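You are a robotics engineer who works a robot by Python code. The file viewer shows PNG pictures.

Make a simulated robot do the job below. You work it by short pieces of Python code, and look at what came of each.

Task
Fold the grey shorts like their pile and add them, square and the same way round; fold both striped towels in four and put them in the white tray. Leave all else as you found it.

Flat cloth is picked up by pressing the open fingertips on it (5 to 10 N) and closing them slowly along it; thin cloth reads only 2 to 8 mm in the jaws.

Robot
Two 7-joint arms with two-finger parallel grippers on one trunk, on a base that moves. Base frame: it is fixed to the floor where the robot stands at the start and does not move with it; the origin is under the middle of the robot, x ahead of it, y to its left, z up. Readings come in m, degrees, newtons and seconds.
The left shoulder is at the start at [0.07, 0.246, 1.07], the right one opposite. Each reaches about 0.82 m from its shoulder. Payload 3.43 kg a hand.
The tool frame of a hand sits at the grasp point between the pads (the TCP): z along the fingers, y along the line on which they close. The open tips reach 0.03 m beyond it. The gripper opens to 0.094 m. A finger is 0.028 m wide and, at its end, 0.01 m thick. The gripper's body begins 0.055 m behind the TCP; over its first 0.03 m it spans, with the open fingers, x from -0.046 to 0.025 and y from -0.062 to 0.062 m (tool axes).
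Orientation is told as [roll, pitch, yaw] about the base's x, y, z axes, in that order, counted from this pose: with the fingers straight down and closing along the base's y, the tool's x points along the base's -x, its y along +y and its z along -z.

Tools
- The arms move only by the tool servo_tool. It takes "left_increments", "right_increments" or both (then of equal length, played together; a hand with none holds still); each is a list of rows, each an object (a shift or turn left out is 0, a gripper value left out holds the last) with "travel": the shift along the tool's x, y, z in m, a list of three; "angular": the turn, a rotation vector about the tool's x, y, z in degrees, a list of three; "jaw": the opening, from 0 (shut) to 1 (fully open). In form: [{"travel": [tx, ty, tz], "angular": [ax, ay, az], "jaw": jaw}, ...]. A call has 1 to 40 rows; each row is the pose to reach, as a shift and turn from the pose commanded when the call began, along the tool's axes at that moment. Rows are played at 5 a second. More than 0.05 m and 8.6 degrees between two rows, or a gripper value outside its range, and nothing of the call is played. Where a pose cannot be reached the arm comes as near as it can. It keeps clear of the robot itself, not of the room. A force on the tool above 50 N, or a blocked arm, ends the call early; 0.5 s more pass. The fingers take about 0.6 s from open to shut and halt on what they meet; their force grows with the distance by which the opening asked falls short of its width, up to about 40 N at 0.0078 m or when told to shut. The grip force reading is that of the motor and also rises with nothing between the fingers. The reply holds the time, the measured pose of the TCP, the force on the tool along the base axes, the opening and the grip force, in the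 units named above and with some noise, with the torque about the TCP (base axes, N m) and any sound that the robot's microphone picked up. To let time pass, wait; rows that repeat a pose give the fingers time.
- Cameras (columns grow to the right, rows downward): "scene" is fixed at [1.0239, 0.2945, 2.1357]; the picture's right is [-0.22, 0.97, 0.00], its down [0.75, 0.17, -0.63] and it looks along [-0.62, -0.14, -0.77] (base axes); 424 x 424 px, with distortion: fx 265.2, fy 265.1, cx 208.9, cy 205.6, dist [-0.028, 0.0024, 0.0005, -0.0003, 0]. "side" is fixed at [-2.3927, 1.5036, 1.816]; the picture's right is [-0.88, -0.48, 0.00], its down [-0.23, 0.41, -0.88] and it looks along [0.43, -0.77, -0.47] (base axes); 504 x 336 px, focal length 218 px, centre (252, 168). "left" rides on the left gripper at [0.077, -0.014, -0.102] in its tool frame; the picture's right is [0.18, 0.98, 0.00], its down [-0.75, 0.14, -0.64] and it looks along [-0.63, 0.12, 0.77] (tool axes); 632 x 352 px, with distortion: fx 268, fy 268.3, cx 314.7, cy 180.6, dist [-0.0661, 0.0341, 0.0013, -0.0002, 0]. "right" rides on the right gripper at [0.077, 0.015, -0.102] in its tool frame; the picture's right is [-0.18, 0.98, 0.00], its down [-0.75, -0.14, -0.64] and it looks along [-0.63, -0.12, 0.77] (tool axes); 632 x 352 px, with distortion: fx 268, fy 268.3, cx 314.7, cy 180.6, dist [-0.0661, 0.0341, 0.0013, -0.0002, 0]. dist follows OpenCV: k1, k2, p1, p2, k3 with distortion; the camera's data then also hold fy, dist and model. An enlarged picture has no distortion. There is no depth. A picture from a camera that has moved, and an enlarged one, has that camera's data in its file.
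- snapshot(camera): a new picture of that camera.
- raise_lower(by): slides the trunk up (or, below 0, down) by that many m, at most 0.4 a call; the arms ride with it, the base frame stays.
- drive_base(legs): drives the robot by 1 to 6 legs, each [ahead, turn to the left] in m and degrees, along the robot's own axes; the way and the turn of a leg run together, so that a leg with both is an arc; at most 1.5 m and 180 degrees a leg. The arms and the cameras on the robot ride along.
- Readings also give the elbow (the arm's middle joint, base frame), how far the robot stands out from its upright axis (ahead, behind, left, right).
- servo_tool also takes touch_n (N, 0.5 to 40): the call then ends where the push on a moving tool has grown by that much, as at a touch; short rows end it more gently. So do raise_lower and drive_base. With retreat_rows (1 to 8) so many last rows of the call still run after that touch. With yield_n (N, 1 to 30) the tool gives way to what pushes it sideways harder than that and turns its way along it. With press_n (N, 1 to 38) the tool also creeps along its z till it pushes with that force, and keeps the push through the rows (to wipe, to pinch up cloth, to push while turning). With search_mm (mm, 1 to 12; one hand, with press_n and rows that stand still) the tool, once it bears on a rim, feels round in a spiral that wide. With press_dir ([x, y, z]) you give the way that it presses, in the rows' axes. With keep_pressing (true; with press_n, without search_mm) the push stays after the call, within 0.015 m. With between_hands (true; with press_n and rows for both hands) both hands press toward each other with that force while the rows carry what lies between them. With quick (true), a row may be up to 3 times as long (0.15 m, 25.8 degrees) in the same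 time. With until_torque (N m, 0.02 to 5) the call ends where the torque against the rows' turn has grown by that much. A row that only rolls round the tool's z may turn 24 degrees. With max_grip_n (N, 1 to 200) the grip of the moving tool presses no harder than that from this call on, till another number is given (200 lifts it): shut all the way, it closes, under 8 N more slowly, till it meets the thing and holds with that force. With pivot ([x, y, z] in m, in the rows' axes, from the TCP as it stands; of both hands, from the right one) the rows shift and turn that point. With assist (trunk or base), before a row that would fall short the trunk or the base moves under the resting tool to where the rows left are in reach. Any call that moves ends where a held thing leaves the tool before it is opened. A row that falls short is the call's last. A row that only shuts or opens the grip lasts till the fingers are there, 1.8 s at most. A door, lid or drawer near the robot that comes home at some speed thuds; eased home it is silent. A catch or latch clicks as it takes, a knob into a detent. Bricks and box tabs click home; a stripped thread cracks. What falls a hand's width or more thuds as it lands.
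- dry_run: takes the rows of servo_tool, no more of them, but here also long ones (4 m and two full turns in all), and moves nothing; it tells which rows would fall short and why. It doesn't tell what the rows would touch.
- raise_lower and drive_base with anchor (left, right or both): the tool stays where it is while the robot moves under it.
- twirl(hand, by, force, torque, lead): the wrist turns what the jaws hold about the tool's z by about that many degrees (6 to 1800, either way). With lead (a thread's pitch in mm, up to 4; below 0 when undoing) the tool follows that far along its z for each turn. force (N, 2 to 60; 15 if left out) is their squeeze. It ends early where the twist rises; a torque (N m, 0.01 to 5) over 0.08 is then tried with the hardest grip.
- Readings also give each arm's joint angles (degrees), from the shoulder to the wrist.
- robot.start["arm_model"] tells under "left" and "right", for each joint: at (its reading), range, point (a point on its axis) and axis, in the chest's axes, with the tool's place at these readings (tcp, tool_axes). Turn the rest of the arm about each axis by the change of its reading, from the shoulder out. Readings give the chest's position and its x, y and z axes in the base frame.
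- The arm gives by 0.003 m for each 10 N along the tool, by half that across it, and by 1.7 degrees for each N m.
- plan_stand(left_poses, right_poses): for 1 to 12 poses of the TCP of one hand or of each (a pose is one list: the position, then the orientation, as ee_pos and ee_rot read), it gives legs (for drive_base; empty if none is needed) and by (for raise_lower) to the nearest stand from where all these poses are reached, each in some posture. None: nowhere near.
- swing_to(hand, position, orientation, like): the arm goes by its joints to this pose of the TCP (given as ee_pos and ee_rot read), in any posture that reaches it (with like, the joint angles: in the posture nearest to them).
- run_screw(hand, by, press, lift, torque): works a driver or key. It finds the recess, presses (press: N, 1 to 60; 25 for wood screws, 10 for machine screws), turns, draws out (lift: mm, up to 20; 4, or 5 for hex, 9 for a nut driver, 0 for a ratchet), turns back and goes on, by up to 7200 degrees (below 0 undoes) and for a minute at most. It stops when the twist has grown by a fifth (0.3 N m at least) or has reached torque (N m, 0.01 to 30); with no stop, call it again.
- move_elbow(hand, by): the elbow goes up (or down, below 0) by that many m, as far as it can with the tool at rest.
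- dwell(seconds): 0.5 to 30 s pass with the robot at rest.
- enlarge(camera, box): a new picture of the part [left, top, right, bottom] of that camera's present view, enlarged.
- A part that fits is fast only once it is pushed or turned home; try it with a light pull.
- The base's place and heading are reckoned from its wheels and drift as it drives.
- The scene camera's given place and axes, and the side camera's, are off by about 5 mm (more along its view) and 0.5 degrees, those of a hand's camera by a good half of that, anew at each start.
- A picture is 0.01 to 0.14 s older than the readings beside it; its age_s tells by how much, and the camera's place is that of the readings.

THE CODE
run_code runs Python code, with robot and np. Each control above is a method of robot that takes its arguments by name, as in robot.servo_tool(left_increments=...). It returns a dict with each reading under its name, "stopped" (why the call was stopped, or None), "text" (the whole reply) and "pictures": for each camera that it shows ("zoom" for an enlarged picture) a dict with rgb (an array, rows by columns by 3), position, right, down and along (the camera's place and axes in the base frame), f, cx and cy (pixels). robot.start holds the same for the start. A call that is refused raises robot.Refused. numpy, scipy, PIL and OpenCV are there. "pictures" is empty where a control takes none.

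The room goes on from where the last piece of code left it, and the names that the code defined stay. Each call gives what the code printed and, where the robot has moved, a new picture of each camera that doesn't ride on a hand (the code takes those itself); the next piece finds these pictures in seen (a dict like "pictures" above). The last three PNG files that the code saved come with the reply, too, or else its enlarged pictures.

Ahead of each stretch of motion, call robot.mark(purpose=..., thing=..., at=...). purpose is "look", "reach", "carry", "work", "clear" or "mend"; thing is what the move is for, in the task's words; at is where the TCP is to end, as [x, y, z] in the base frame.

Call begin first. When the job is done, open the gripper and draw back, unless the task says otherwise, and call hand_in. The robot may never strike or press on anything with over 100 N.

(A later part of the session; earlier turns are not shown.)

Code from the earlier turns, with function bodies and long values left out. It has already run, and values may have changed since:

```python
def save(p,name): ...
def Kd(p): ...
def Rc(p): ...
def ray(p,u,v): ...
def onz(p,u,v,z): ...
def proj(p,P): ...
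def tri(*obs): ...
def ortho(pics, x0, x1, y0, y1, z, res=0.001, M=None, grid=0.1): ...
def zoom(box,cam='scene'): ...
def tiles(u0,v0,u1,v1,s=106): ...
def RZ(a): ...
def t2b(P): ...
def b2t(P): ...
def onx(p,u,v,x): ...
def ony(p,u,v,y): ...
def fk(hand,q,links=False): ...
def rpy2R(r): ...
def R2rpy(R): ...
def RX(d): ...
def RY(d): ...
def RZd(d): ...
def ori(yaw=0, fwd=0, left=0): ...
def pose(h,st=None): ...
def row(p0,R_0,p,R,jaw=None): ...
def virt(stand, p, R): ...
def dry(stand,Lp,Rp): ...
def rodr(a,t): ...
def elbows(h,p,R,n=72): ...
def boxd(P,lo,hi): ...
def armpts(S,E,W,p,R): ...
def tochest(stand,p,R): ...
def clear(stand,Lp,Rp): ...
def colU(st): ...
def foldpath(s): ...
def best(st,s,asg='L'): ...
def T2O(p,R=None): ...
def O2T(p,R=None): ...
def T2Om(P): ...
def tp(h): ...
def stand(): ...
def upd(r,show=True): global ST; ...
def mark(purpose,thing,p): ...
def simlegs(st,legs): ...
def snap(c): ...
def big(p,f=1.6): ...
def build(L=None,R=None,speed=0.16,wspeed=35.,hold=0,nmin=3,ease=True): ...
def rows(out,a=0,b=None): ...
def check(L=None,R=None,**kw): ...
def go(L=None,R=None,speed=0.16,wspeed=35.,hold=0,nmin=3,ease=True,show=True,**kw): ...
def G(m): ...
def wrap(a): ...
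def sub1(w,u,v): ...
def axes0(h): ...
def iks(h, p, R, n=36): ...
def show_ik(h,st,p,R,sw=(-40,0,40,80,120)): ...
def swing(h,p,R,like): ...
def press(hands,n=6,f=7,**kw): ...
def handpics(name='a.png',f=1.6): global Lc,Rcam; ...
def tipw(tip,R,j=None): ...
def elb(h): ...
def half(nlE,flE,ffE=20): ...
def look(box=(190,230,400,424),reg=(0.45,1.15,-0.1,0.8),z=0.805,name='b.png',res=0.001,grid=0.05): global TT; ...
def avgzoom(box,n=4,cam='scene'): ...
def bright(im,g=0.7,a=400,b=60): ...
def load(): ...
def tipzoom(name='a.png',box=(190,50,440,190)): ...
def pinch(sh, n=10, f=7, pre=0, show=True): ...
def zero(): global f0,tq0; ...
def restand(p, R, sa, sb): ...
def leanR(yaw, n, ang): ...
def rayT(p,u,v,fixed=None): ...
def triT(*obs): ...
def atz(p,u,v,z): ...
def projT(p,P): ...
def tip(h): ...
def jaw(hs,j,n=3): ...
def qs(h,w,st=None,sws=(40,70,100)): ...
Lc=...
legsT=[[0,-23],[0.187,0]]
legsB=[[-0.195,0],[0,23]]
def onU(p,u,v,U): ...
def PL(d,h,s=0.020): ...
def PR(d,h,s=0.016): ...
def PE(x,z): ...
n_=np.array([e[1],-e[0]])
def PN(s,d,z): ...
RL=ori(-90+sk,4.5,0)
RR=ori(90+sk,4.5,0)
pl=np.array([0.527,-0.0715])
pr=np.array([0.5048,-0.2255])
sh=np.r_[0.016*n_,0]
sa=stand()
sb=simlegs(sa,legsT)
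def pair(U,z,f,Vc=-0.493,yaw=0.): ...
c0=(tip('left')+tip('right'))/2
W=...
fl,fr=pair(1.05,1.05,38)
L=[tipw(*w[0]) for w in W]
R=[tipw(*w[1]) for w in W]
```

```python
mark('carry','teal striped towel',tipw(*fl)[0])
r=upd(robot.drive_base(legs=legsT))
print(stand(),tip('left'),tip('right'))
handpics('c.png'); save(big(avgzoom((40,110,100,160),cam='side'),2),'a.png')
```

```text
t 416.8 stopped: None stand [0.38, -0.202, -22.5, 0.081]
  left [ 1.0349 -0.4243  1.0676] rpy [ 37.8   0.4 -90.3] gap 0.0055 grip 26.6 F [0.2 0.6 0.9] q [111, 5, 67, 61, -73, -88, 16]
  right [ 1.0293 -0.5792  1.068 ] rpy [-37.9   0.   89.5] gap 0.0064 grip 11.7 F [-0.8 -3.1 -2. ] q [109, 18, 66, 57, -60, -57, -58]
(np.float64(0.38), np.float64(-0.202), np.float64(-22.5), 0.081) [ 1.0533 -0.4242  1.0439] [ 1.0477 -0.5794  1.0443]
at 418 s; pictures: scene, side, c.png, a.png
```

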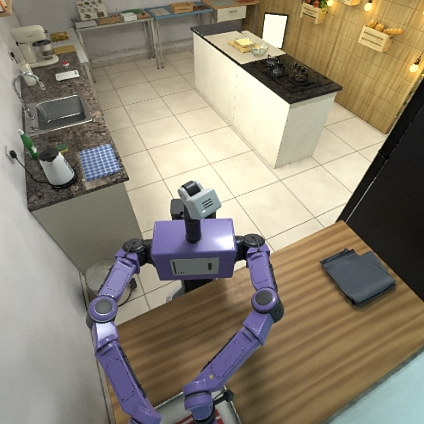

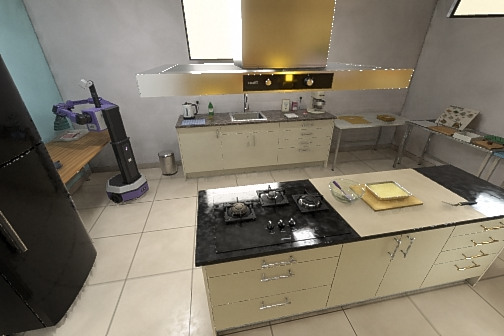

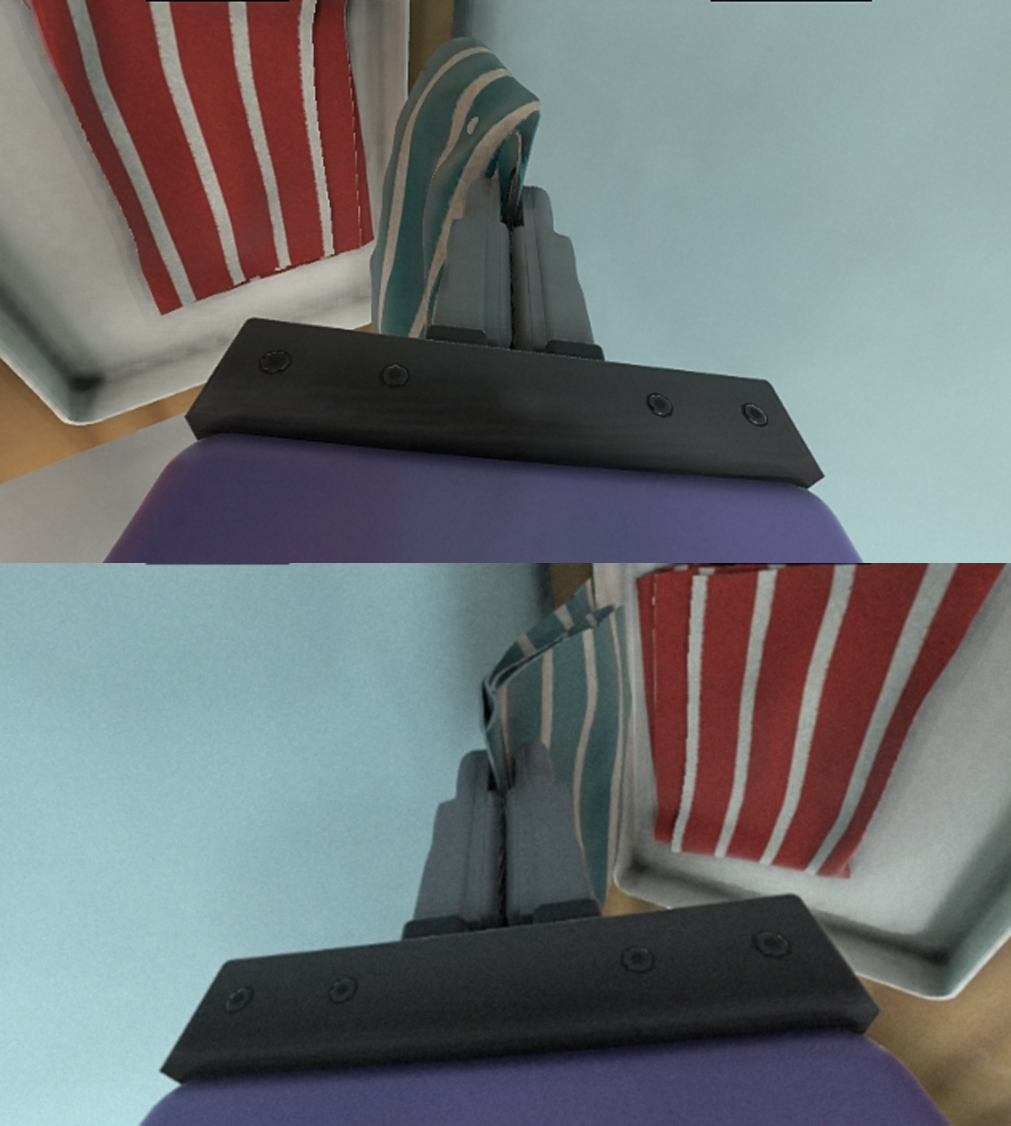

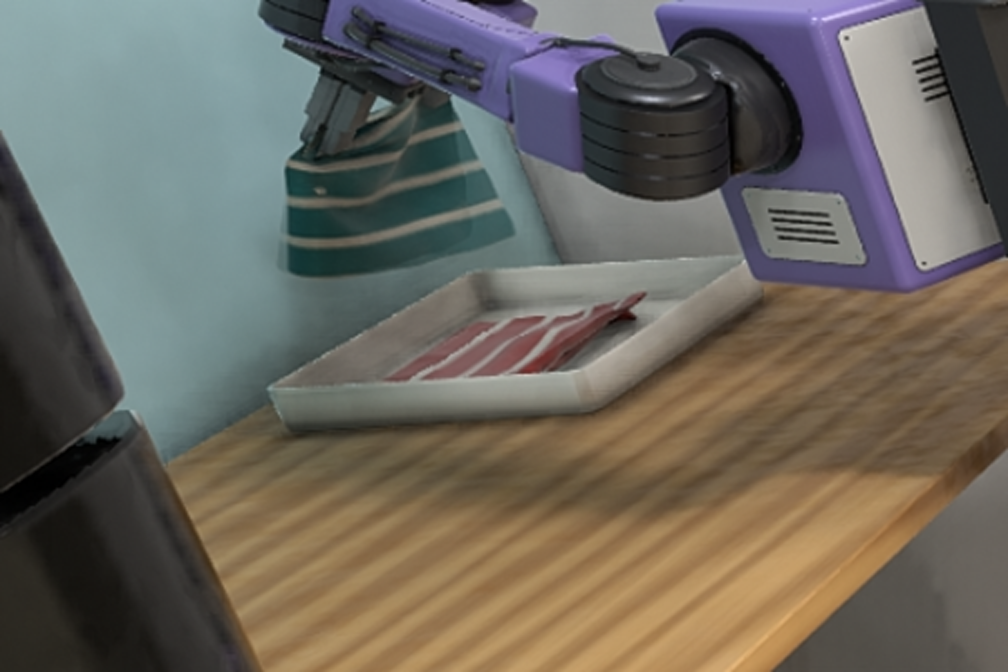

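```python
robot.dwell(seconds=0.5) if False else None
handpics('c.png')
print('red L',[atz(Lc,u/1.6,v/1.6,z)[:2].round(3) for u,v,z in [(160,315,0.825),(372,241,0.808),(28,0,0.815),(346,0,0.808)]])
print('red R',[atz(Rcam,u/1.6,(v-563)/1.6,z)[:2].round(3) for u,v,z in [(638,577,0.808),(654,838,0.81),(850,877,0.815),(1005,565,0.815)]])
print('rim',atz(Lc,70/1.6,424/1.6,0.843).round(3),atz(Lc,409/1.6,10/1.6,0.843).round(3),atz(Rcam,945/1.6,(998-563)/1.6,0.843).round(3),atz(Rcam,616/1.6,(888-563)/1.6,0.843).round(3))
im=ortho([Lc,Rcam],0.82,1.16,-0.70,-0.28,0.81,0.0005,T2Om,0.05) if 'T2Om' in globals() else None
save(im,'b.png')
```

```text
red L [array([ 0.929, -0.606]), array([ 1.108, -0.599]), array([ 0.936, -0.409]), array([ 1.092, -0.395])]
red R [array([ 1.104, -0.599]), array([ 1.086, -0.366]), array([ 0.925, -0.385]), array([ 0.923, -0.588])]
rim [ 0.856 -0.669  0.843] [ 1.121 -0.393  0.843] [ 0.847 -0.319  0.843] [ 1.113 -0.311  0.843]
at 420 s; pictures: c.png, b.png
```

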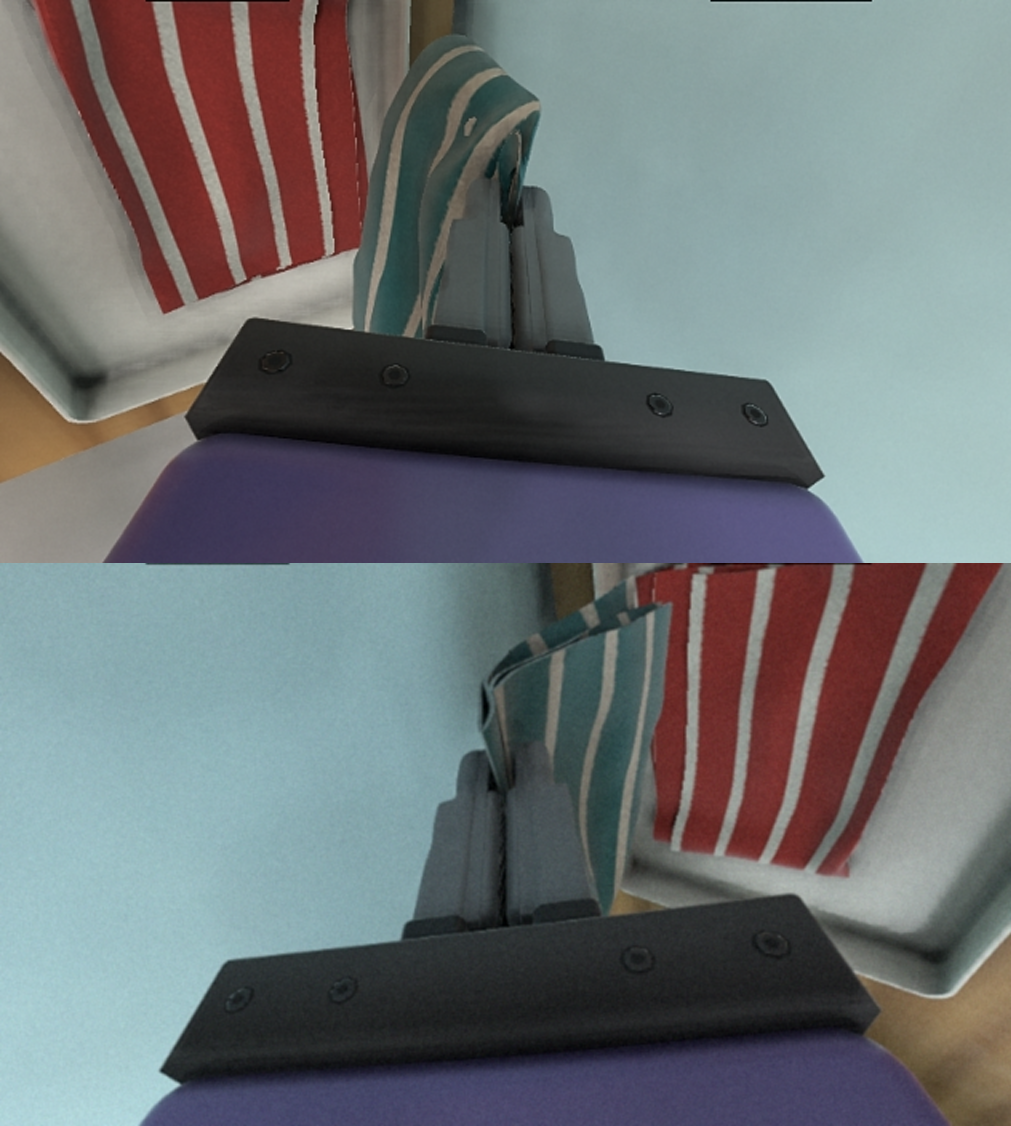

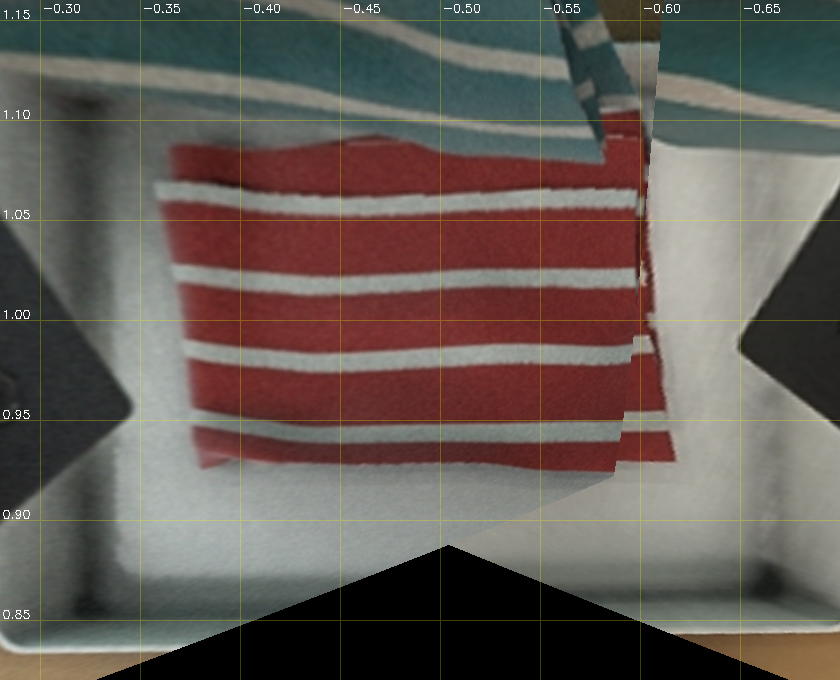

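```python
for z in (0.92,0.93): print(z,[atz(Rcam,u/1.6,(v-563)/1.6,z)[:2].round(3) for u,v in [(672,603),(637,576),(650,760),(612,905)]],[atz(Lc,u/1.6,v/1.6,z)[:2].round(3) for u,v in [(353,300),(385,120),(420,55),(460,35)]])
mark('carry','teal striped towel',tp('left')[0]-np.array([0,0,0.08]))
r=upd(robot.raise_lower(by=-0.08))
print(stand(),tip('left'),tip('right'))
handpics('c.png'); save(big(avgzoom((45,118,95,152),cam='side'),2),'a.png')
```

```text
0.92 [array([ 1.036, -0.606]), array([ 1.054, -0.618]), array([ 1.046, -0.521]), array([ 1.076, -0.378])] [array([ 1.043, -0.56 ]), array([ 1.067, -0.435]), array([ 1.086, -0.401]), array([ 1.111, -0.391])]
0.93 [array([ 1.033, -0.608]), array([ 1.049, -0.62 ]), array([ 1.042, -0.527]), array([ 1.071, -0.39 ])] [array([ 1.039, -0.55 ]), array([ 1.062, -0.431]), array([ 1.081, -0.399]), array([ 1.104, -0.389])]
t 422.0 stopped: None stand [0.38, -0.202, -22.5, 0.0]
  left [ 1.0331 -0.4229  0.9892] rpy [ 37.9   0.3 -90.3] gap 0.0055 grip 26.2 F [0.3 0.5 1.2] q [111, 5, 67, 61, -73, -88, 16]
  right [ 1.0277 -0.5785  0.9903] rpy [-38.1   0.   89.5] gap 0.0064 grip 11.5 F [-0.8 -3.2 -1.7] q [109, 18, 66, 57, -60, -57, -59]
(np.float64(0.38), np.float64(-0.202), np.float64(-22.5), 0.0) [ 1.0516 -0.4229  0.9655] [ 1.0462 -0.5786  0.9667]
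at 423 s; pictures: scene, side, c.png, a.png
```

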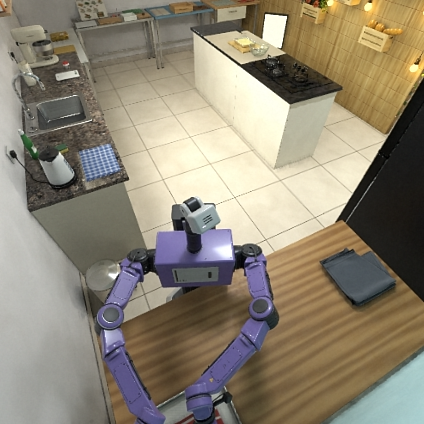

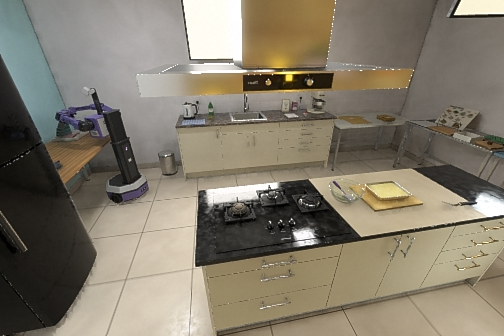

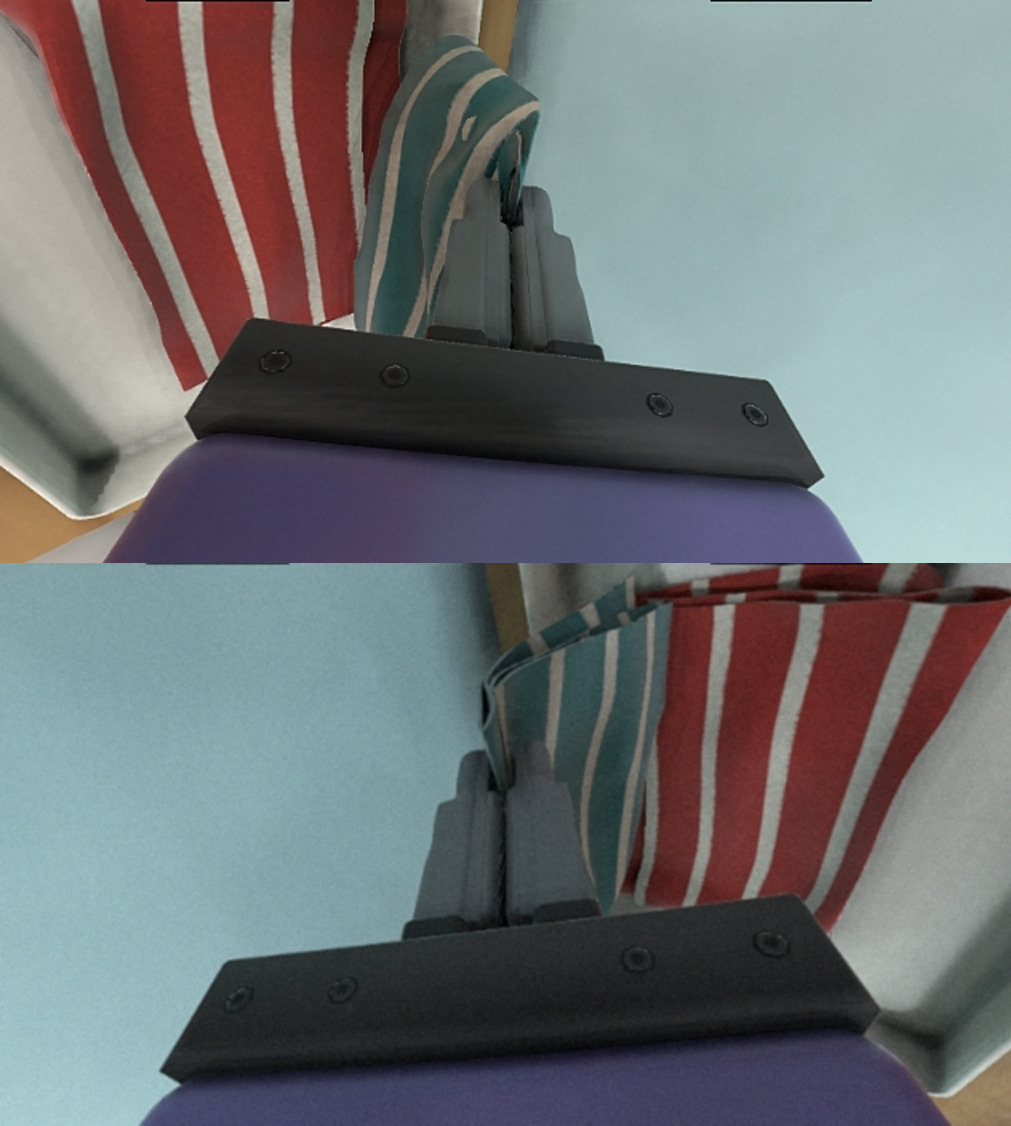

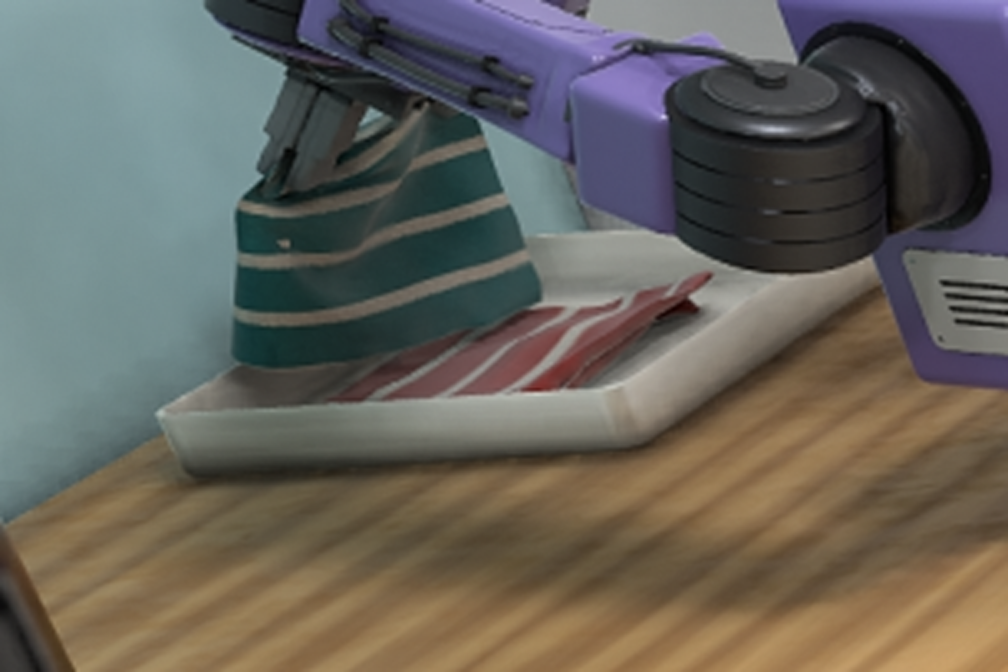

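```python
W=[pair(U,z,f,Vc,y) for U,z,f,Vc,y in [(1.058,0.950,39,-0.495,11),(1.042,0.922,39,-0.494,10),(1.005,0.888,37,-0.494,5),(0.975,0.858,34,-0.494,1)]]
L=[tipw(*w[0]) for w in W]; R=[tipw(*w[1]) for w in W]
if check(L,R,speed=0.08,wspeed=20):
    mark('carry','teal striped towel',L[-1][0]); go(L,R,speed=0.08,wspeed=20,hold=1)
    print(tip('left'),tip('right'))
    handpics('c.png'); save(big(avgzoom((45,118,95,152),cam='side'),2),'a.png')
    save(ortho([Lc,Rcam],0.82,1.16,-0.70,-0.28,0.82,0.0005,T2Om,0.05),'b.png')
```

```text
14 rows: every row is in reach
t 426.1 stopped: None stand [0.38, -0.202, -22.5, 0.0]
  left [ 0.9585 -0.4182  0.8822] rpy [ 34.2   0.1 -89. ] gap 0.0055 grip 26.5 F [0.3 0.2 1.1] q [108, 6, 61, 78, -77, -84, 34]
  right [ 0.9573 -0.571   0.8824] rpy [-34.2   0.   91.1] gap 0.0064 grip 11.8 F [-1.6 -2.9 -2.3] q [110, 28, 56, 81, -74, -45, -48]
   left joints allow a turn about the tool's z of : [200.0, -150.0]
   right joints allow a turn about the tool's z of : [310.0, -120.0]
[ 0.9754 -0.4179  0.8574] [ 0.9742 -0.5706  0.8576]
at 427 s; pictures: scene, side, c.png, a.png, b.png
```

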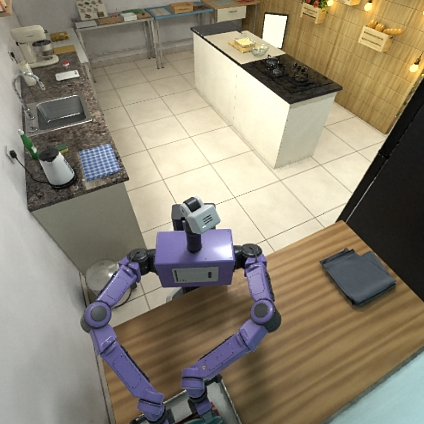

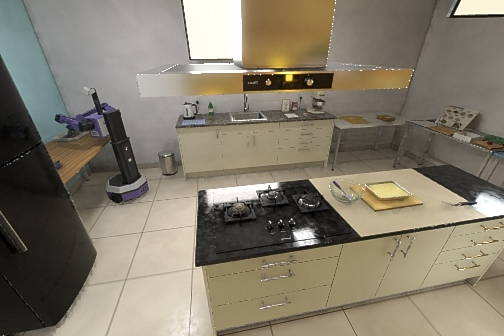

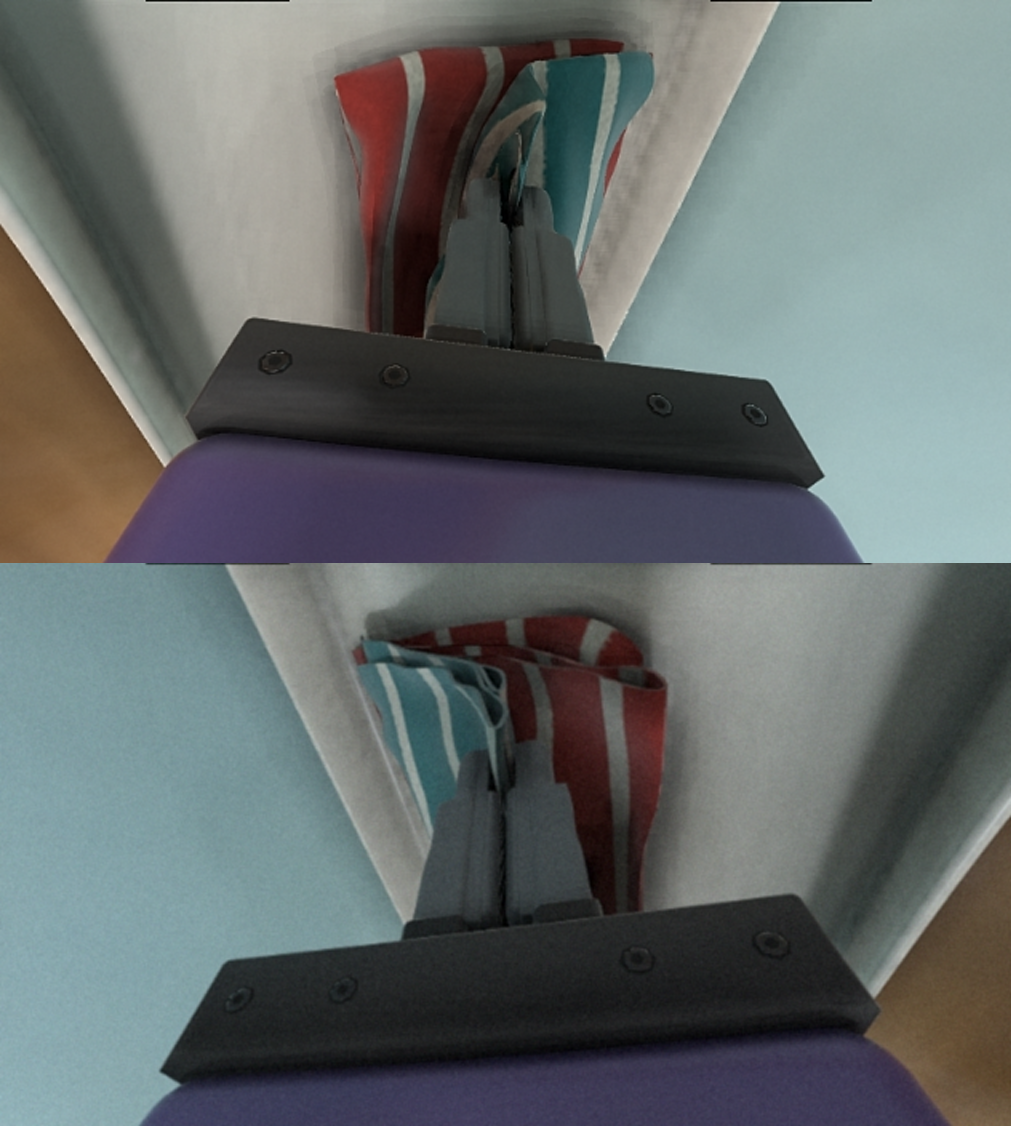

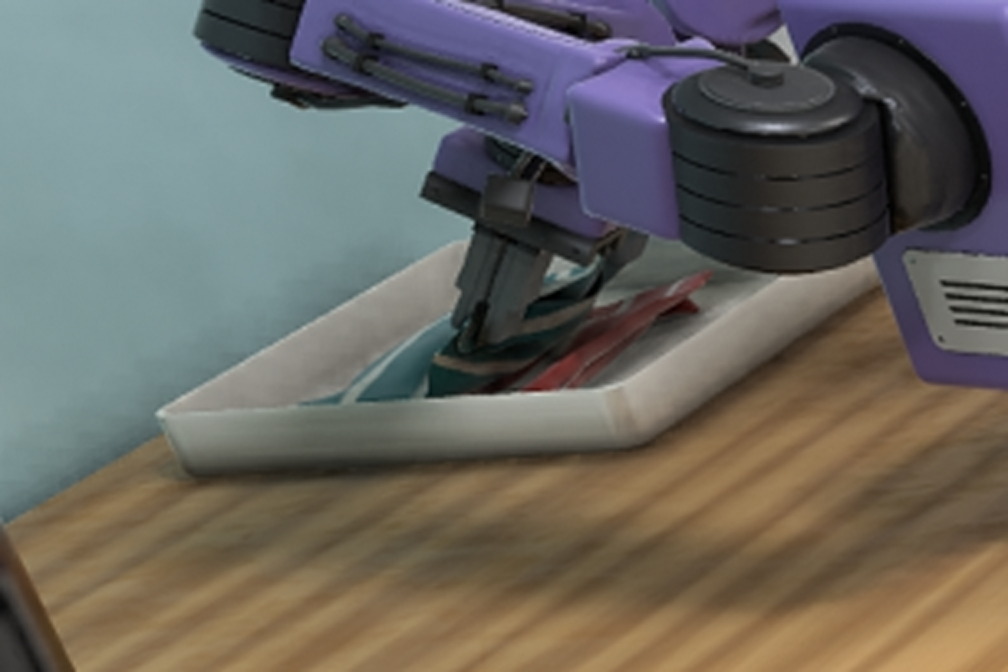

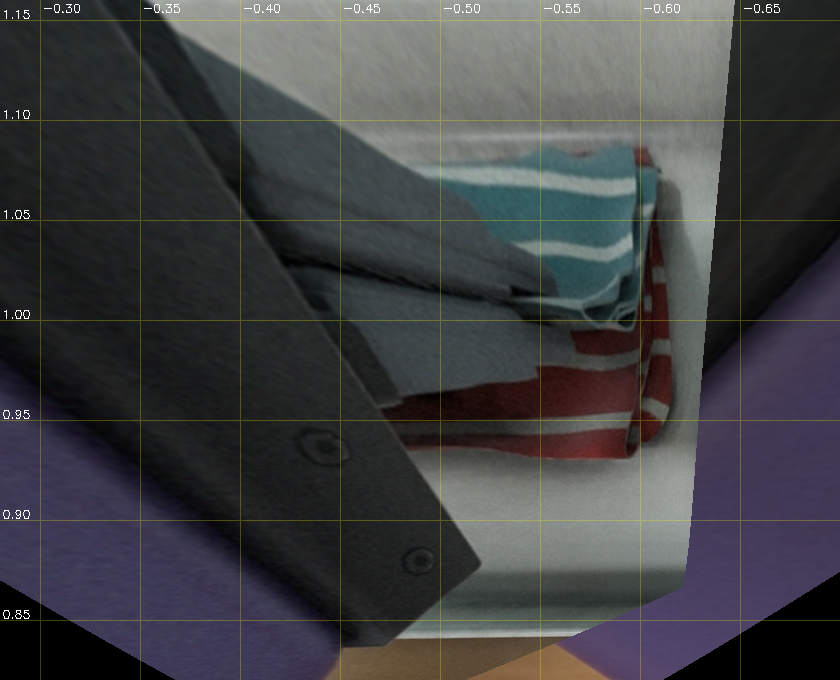

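```python
print(atz(Lc,652/1.6,55/1.6,0.83).round(3))
def W2(lst):
    W=[(pair(U,z,f,-0.494,1),j) for U,z,f,j in lst]
    return [tipw(*w[0],j) for w,j in W],[tipw(*w[1],j) for w,j in W]
L1,R1=W2([(0.961,0.836,28,None)])
L2,R2=W2([(0.958,0.837,24,G(0.02)),(0.936,0.839,17,G(0.03)),(0.908,0.845,15,G(0.03)),(0.895,0.89,16,G(0.04))])
L3=[tipw((0.90,-0.39,0.975),ori(-89,16,0),G(0.06))]; R3=[tipw((0.90,-0.58,0.975),ori(91,16,0),G(0.06))]
if check(L1+L2+L3,R1+R2+R3,speed=0.07,wspeed=22):
    mark('carry','teal striped towel',L1[-1][0]); go(L1,R1,speed=0.05,wspeed=20,show=False)
    mark('clear','teal striped towel',L3[-1][0]); go(L2+L3,R2+R3,speed=0.07,wspeed=22,hold=1)
    handpics('c.png'); save(big(avgzoom((45,118,95,152),cam='side'),2),'a.png')
    save(np.hstack([ortho([Lc],0.82,1.16,-0.70,-0.28,0.82,0.0006,T2Om,0.05),ortho([Rcam],0.82,1.16,-0.70,-0.28,0.82,0.0006,T2Om,0.05)]),'b.png')
```

```text
[ 1.06  -0.365  0.83 ]
18 rows: every row is in reach
t 432.5 stopped: None stand [0.38, -0.202, -22.5, 0.0]
  left [ 0.8912 -0.3891  1.0039] rpy [ 16.2  -0.4 -89.4] gap 0.0596 grip 0.1 F [-0.6  0.  -0.4] q [120, 15, 72, 85, -46, -100, 30]
  right [ 0.8911 -0.579   1.0037] rpy [-16.3   0.4  90.6] gap 0.0599 grip 0.0 F [-0.8 -1.3 -2.7] q [124, 30, 60, 80, -42, -82, -48]
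   left joints allow a turn about the tool's z of : [230.0, -180.0]
   right joints allow a turn about the tool's z of : [270.0, -140.0]
at 433 s; pictures: scene, side, c.png, a.png, b.png
```

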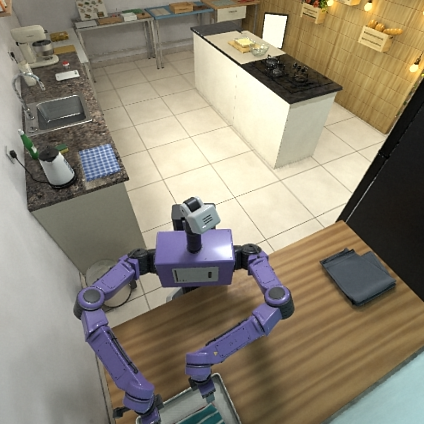

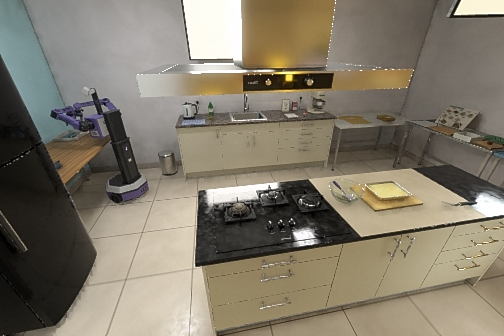

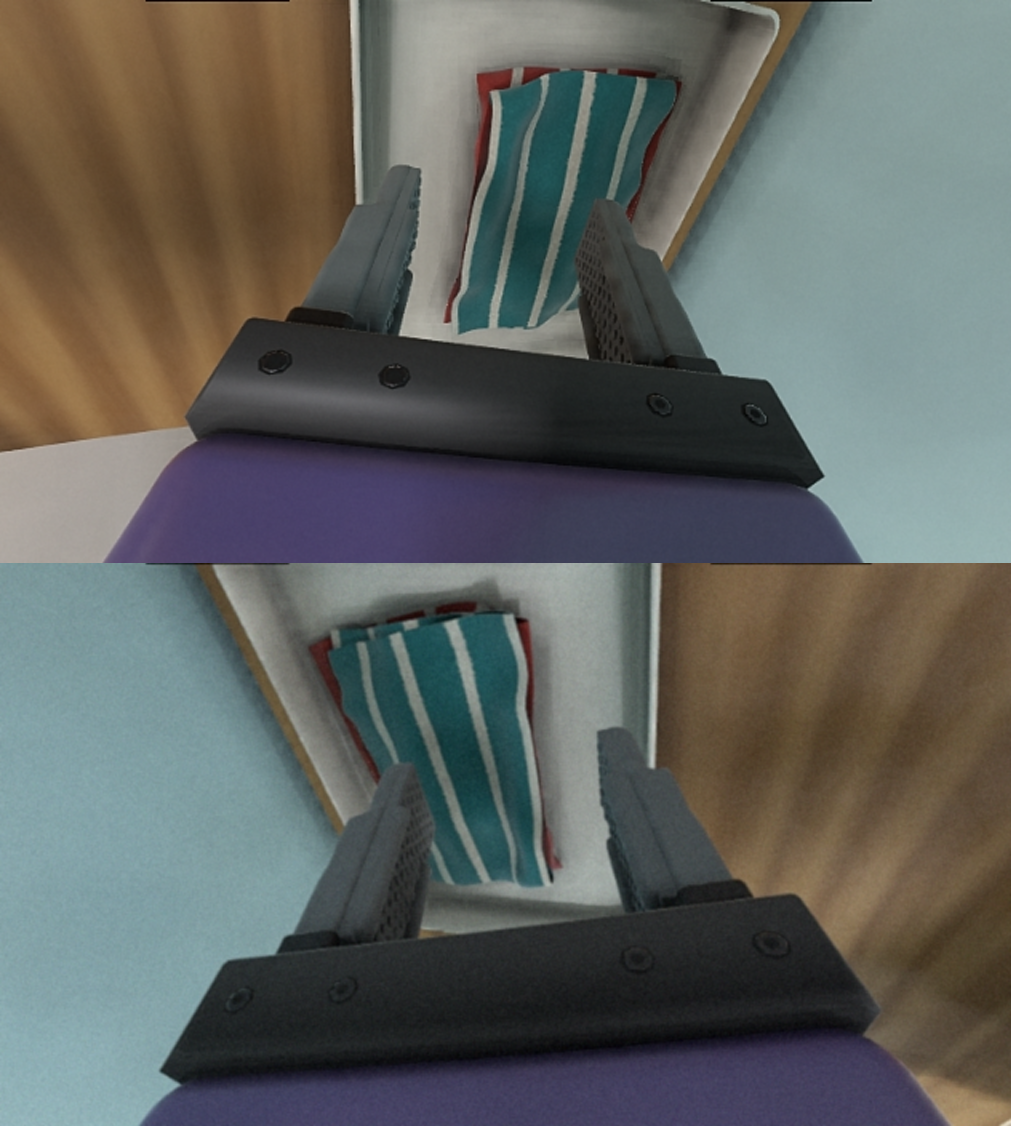

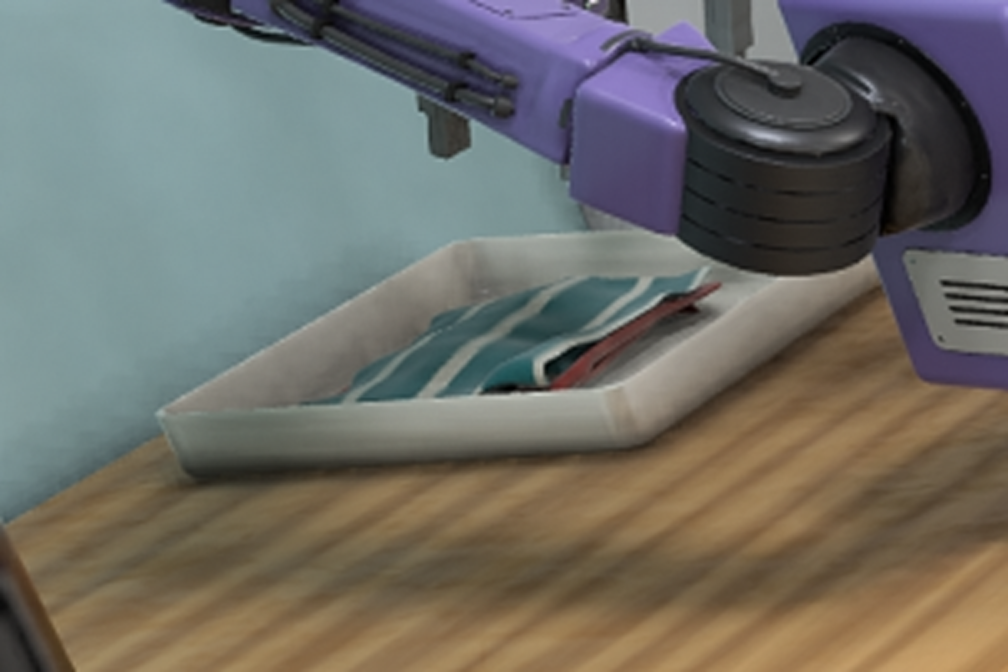

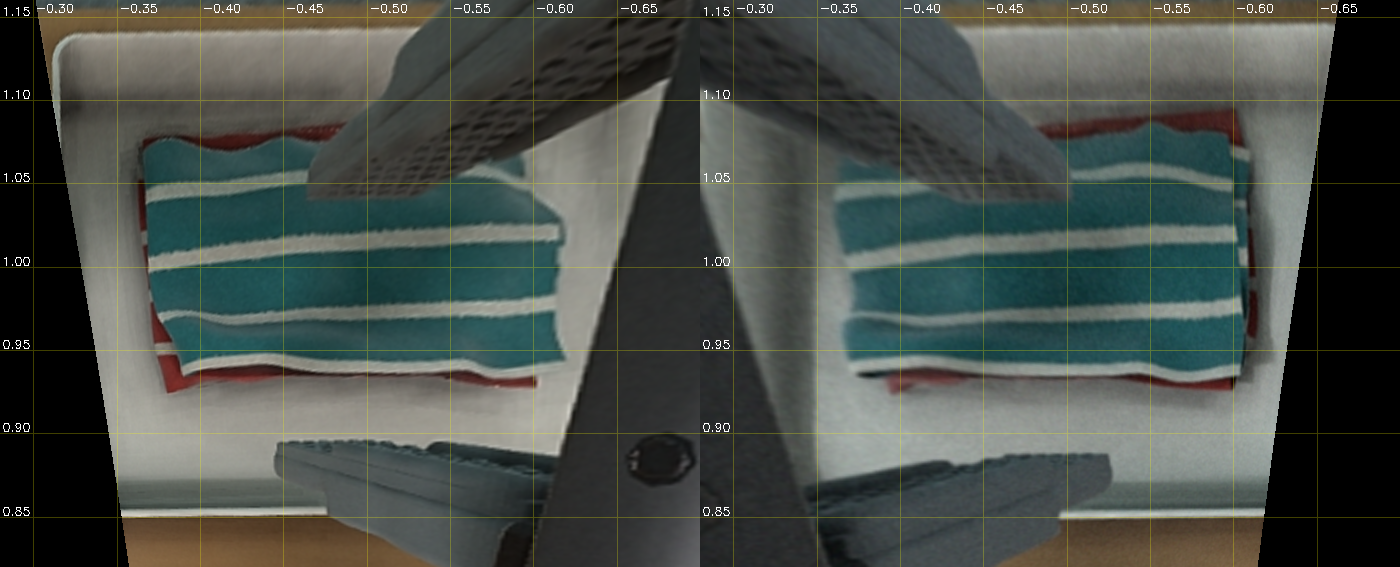

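```python
ZL=avgzoom((255,30,445,220),cam='left',n=5); ZR=avgzoom((180,10,380,215),cam='right',n=5)
save(big(ZL,1.9),'a.png'); save(big(ZR,1.9),'b.png'); ZS=avgzoom((58,128,84,145),cam='side',n=6); save(big(ZS,2),'c.png')
```

```text
at 433 s; pictures: a.png, b.png, c.png
```

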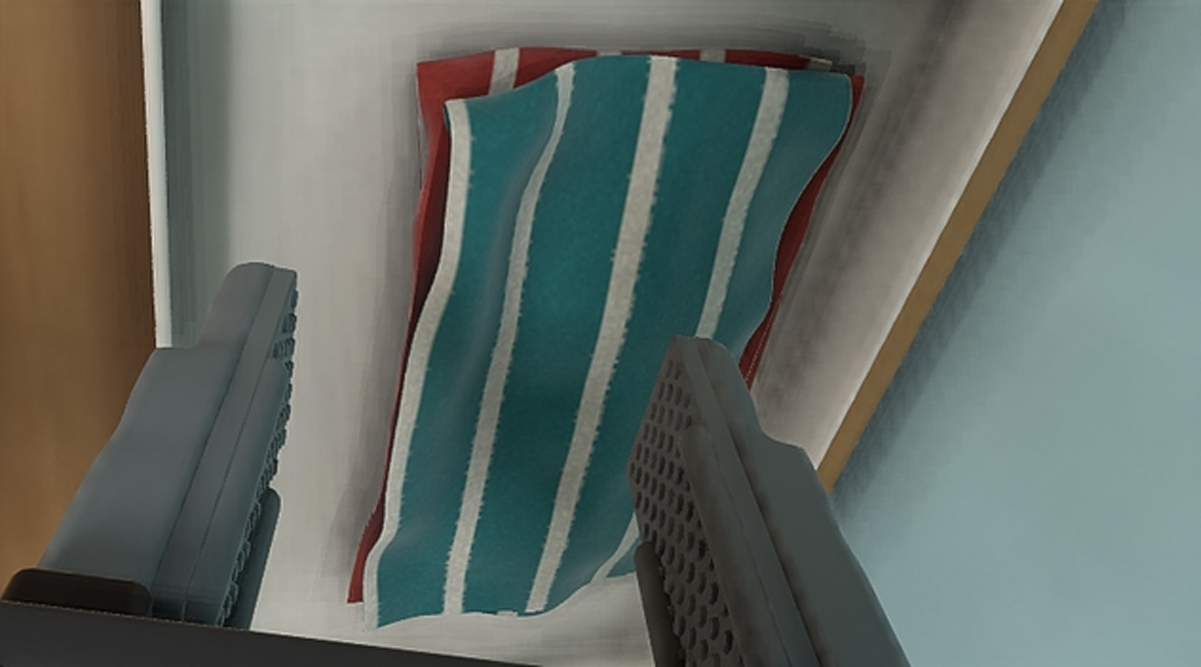

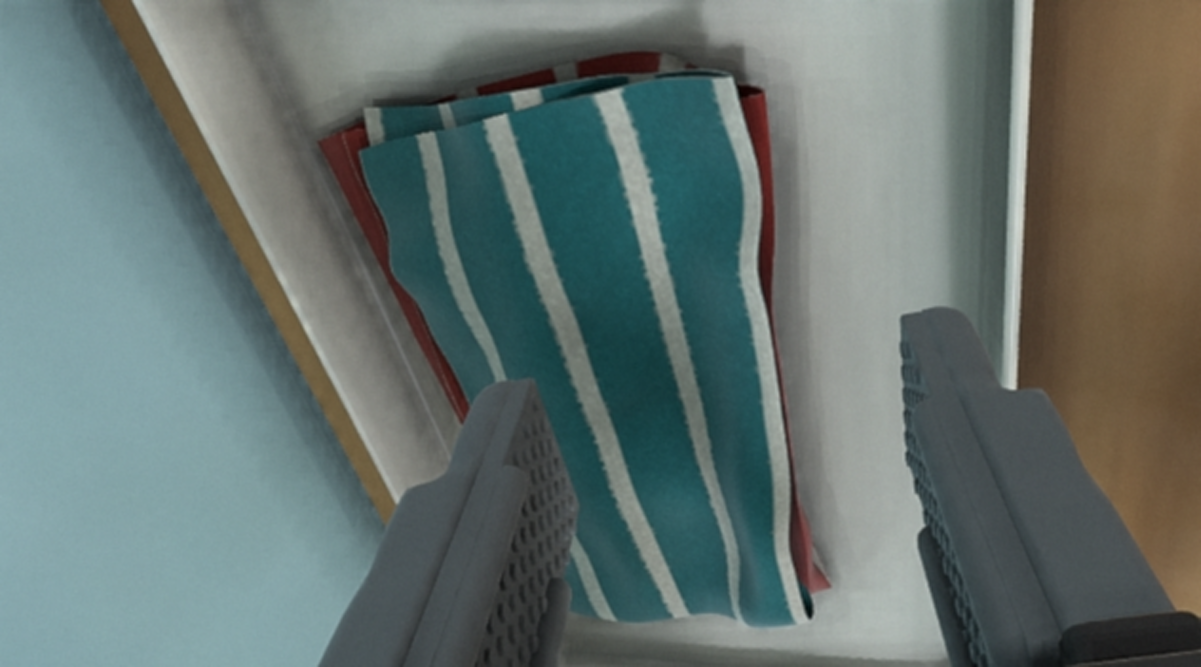

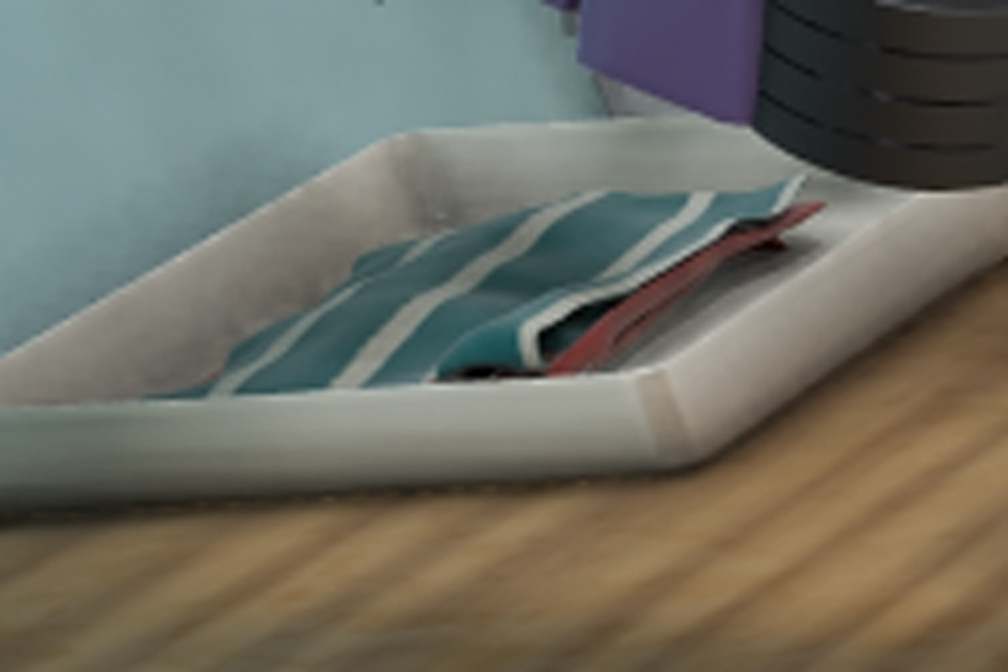

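```python
for nm,a,b in [('teal NR',(368,629),(718,79)),('teal s2 right',(453,612),(609,92)),('teal s3 right',(535,612),(497,118)),('red NR',(347,602),(765,90)),('teal NL top',(452,125),(803,622)),('teal s2 left',(560,95),(740,620)),('teal s3 left',(662,72),(680,616)),('red NL',(417,62),(830,587))]:
    X,r=triT((ZL,a[0]/1.9,a[1]/1.9),(ZR,b[0]/1.9,b[1]/1.9)); print(nm,X.round(3),r)
save(big(avgzoom((310,240,405,315),n=5),2.2),'a.png')
```

```text
teal NR [ 0.936 -0.606  0.833] [0.0003 0.0003]
teal s2 right [ 0.975 -0.605  0.827] [0.0016 0.0016]
teal s3 right [ 1.013 -0.603  0.832] [0.0015 0.0015]
red NR [ 0.926 -0.599  0.822] [0.0015 0.0015]
teal NL top [ 0.932 -0.39   0.84 ] [0.0001 0.0001]
teal s2 left [ 0.965 -0.381  0.832] [0.0002 0.0002]
teal s3 left [ 1.    -0.372  0.825] [0.0003 0.0003]
red NL [ 0.927 -0.383  0.808] [0.0008 0.0008]
at 433 s; pictures: a.png
```

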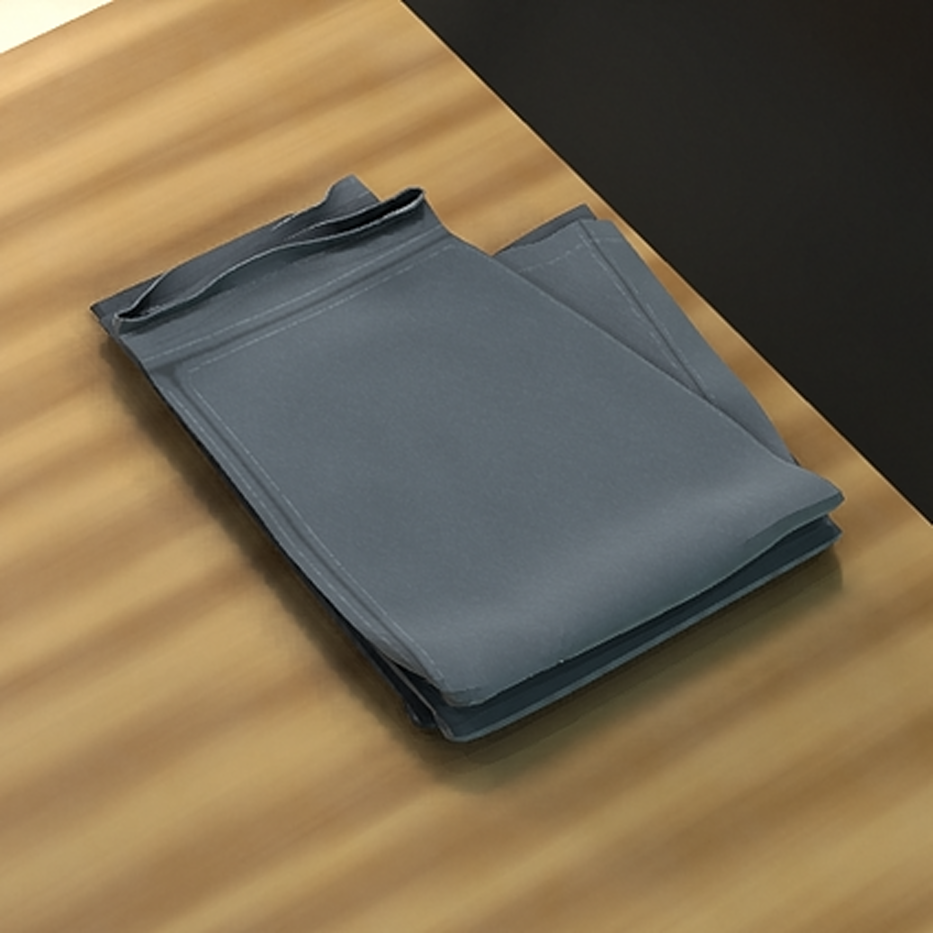

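```python
L=[tipw((0.76,-0.25,1.03),ori(-95,10,0),1.0)]; R=[tipw((0.72,-0.53,1.03),ori(85,10,0),1.0)]
if check(L,R,speed=0.15):
    mark('clear','teal striped towel',L[-1][0]); go(L,R,speed=0.15,hold=1)
    handpics('c.png'); save(big(snap('scene'),2),'a.png'); save(big(avgzoom((45,110,125,175),cam='side'),2),'b.png')
```

```text
9 rows: every row is in reach
t 435.0 stopped: None stand [0.38, -0.202, -22.5, 0.001]
  left [ 0.7546 -0.2501  1.0601] rpy [  9.9   0.8 -94.8] gap 0.0925 grip 0.0 F [-1.2  0.4 -0.9] q [139, 40, 76, 123, -25, -107, 39]
  right [ 0.7152 -0.53    1.0607] rpy [-9.8 -0.6 85.3] gap 0.0918 grip 0.1 F [-0.9 -2.6 -2.5] q [149, 48, 55, 116, -29, -95, -24]
   left joints allow a turn about the tool's z of : [260.0, -160.0]
   right joints allow a turn about the tool's z of : [210.0, -200.0]
at 435 s; pictures: scene, side, c.png, a.png, b.png
```

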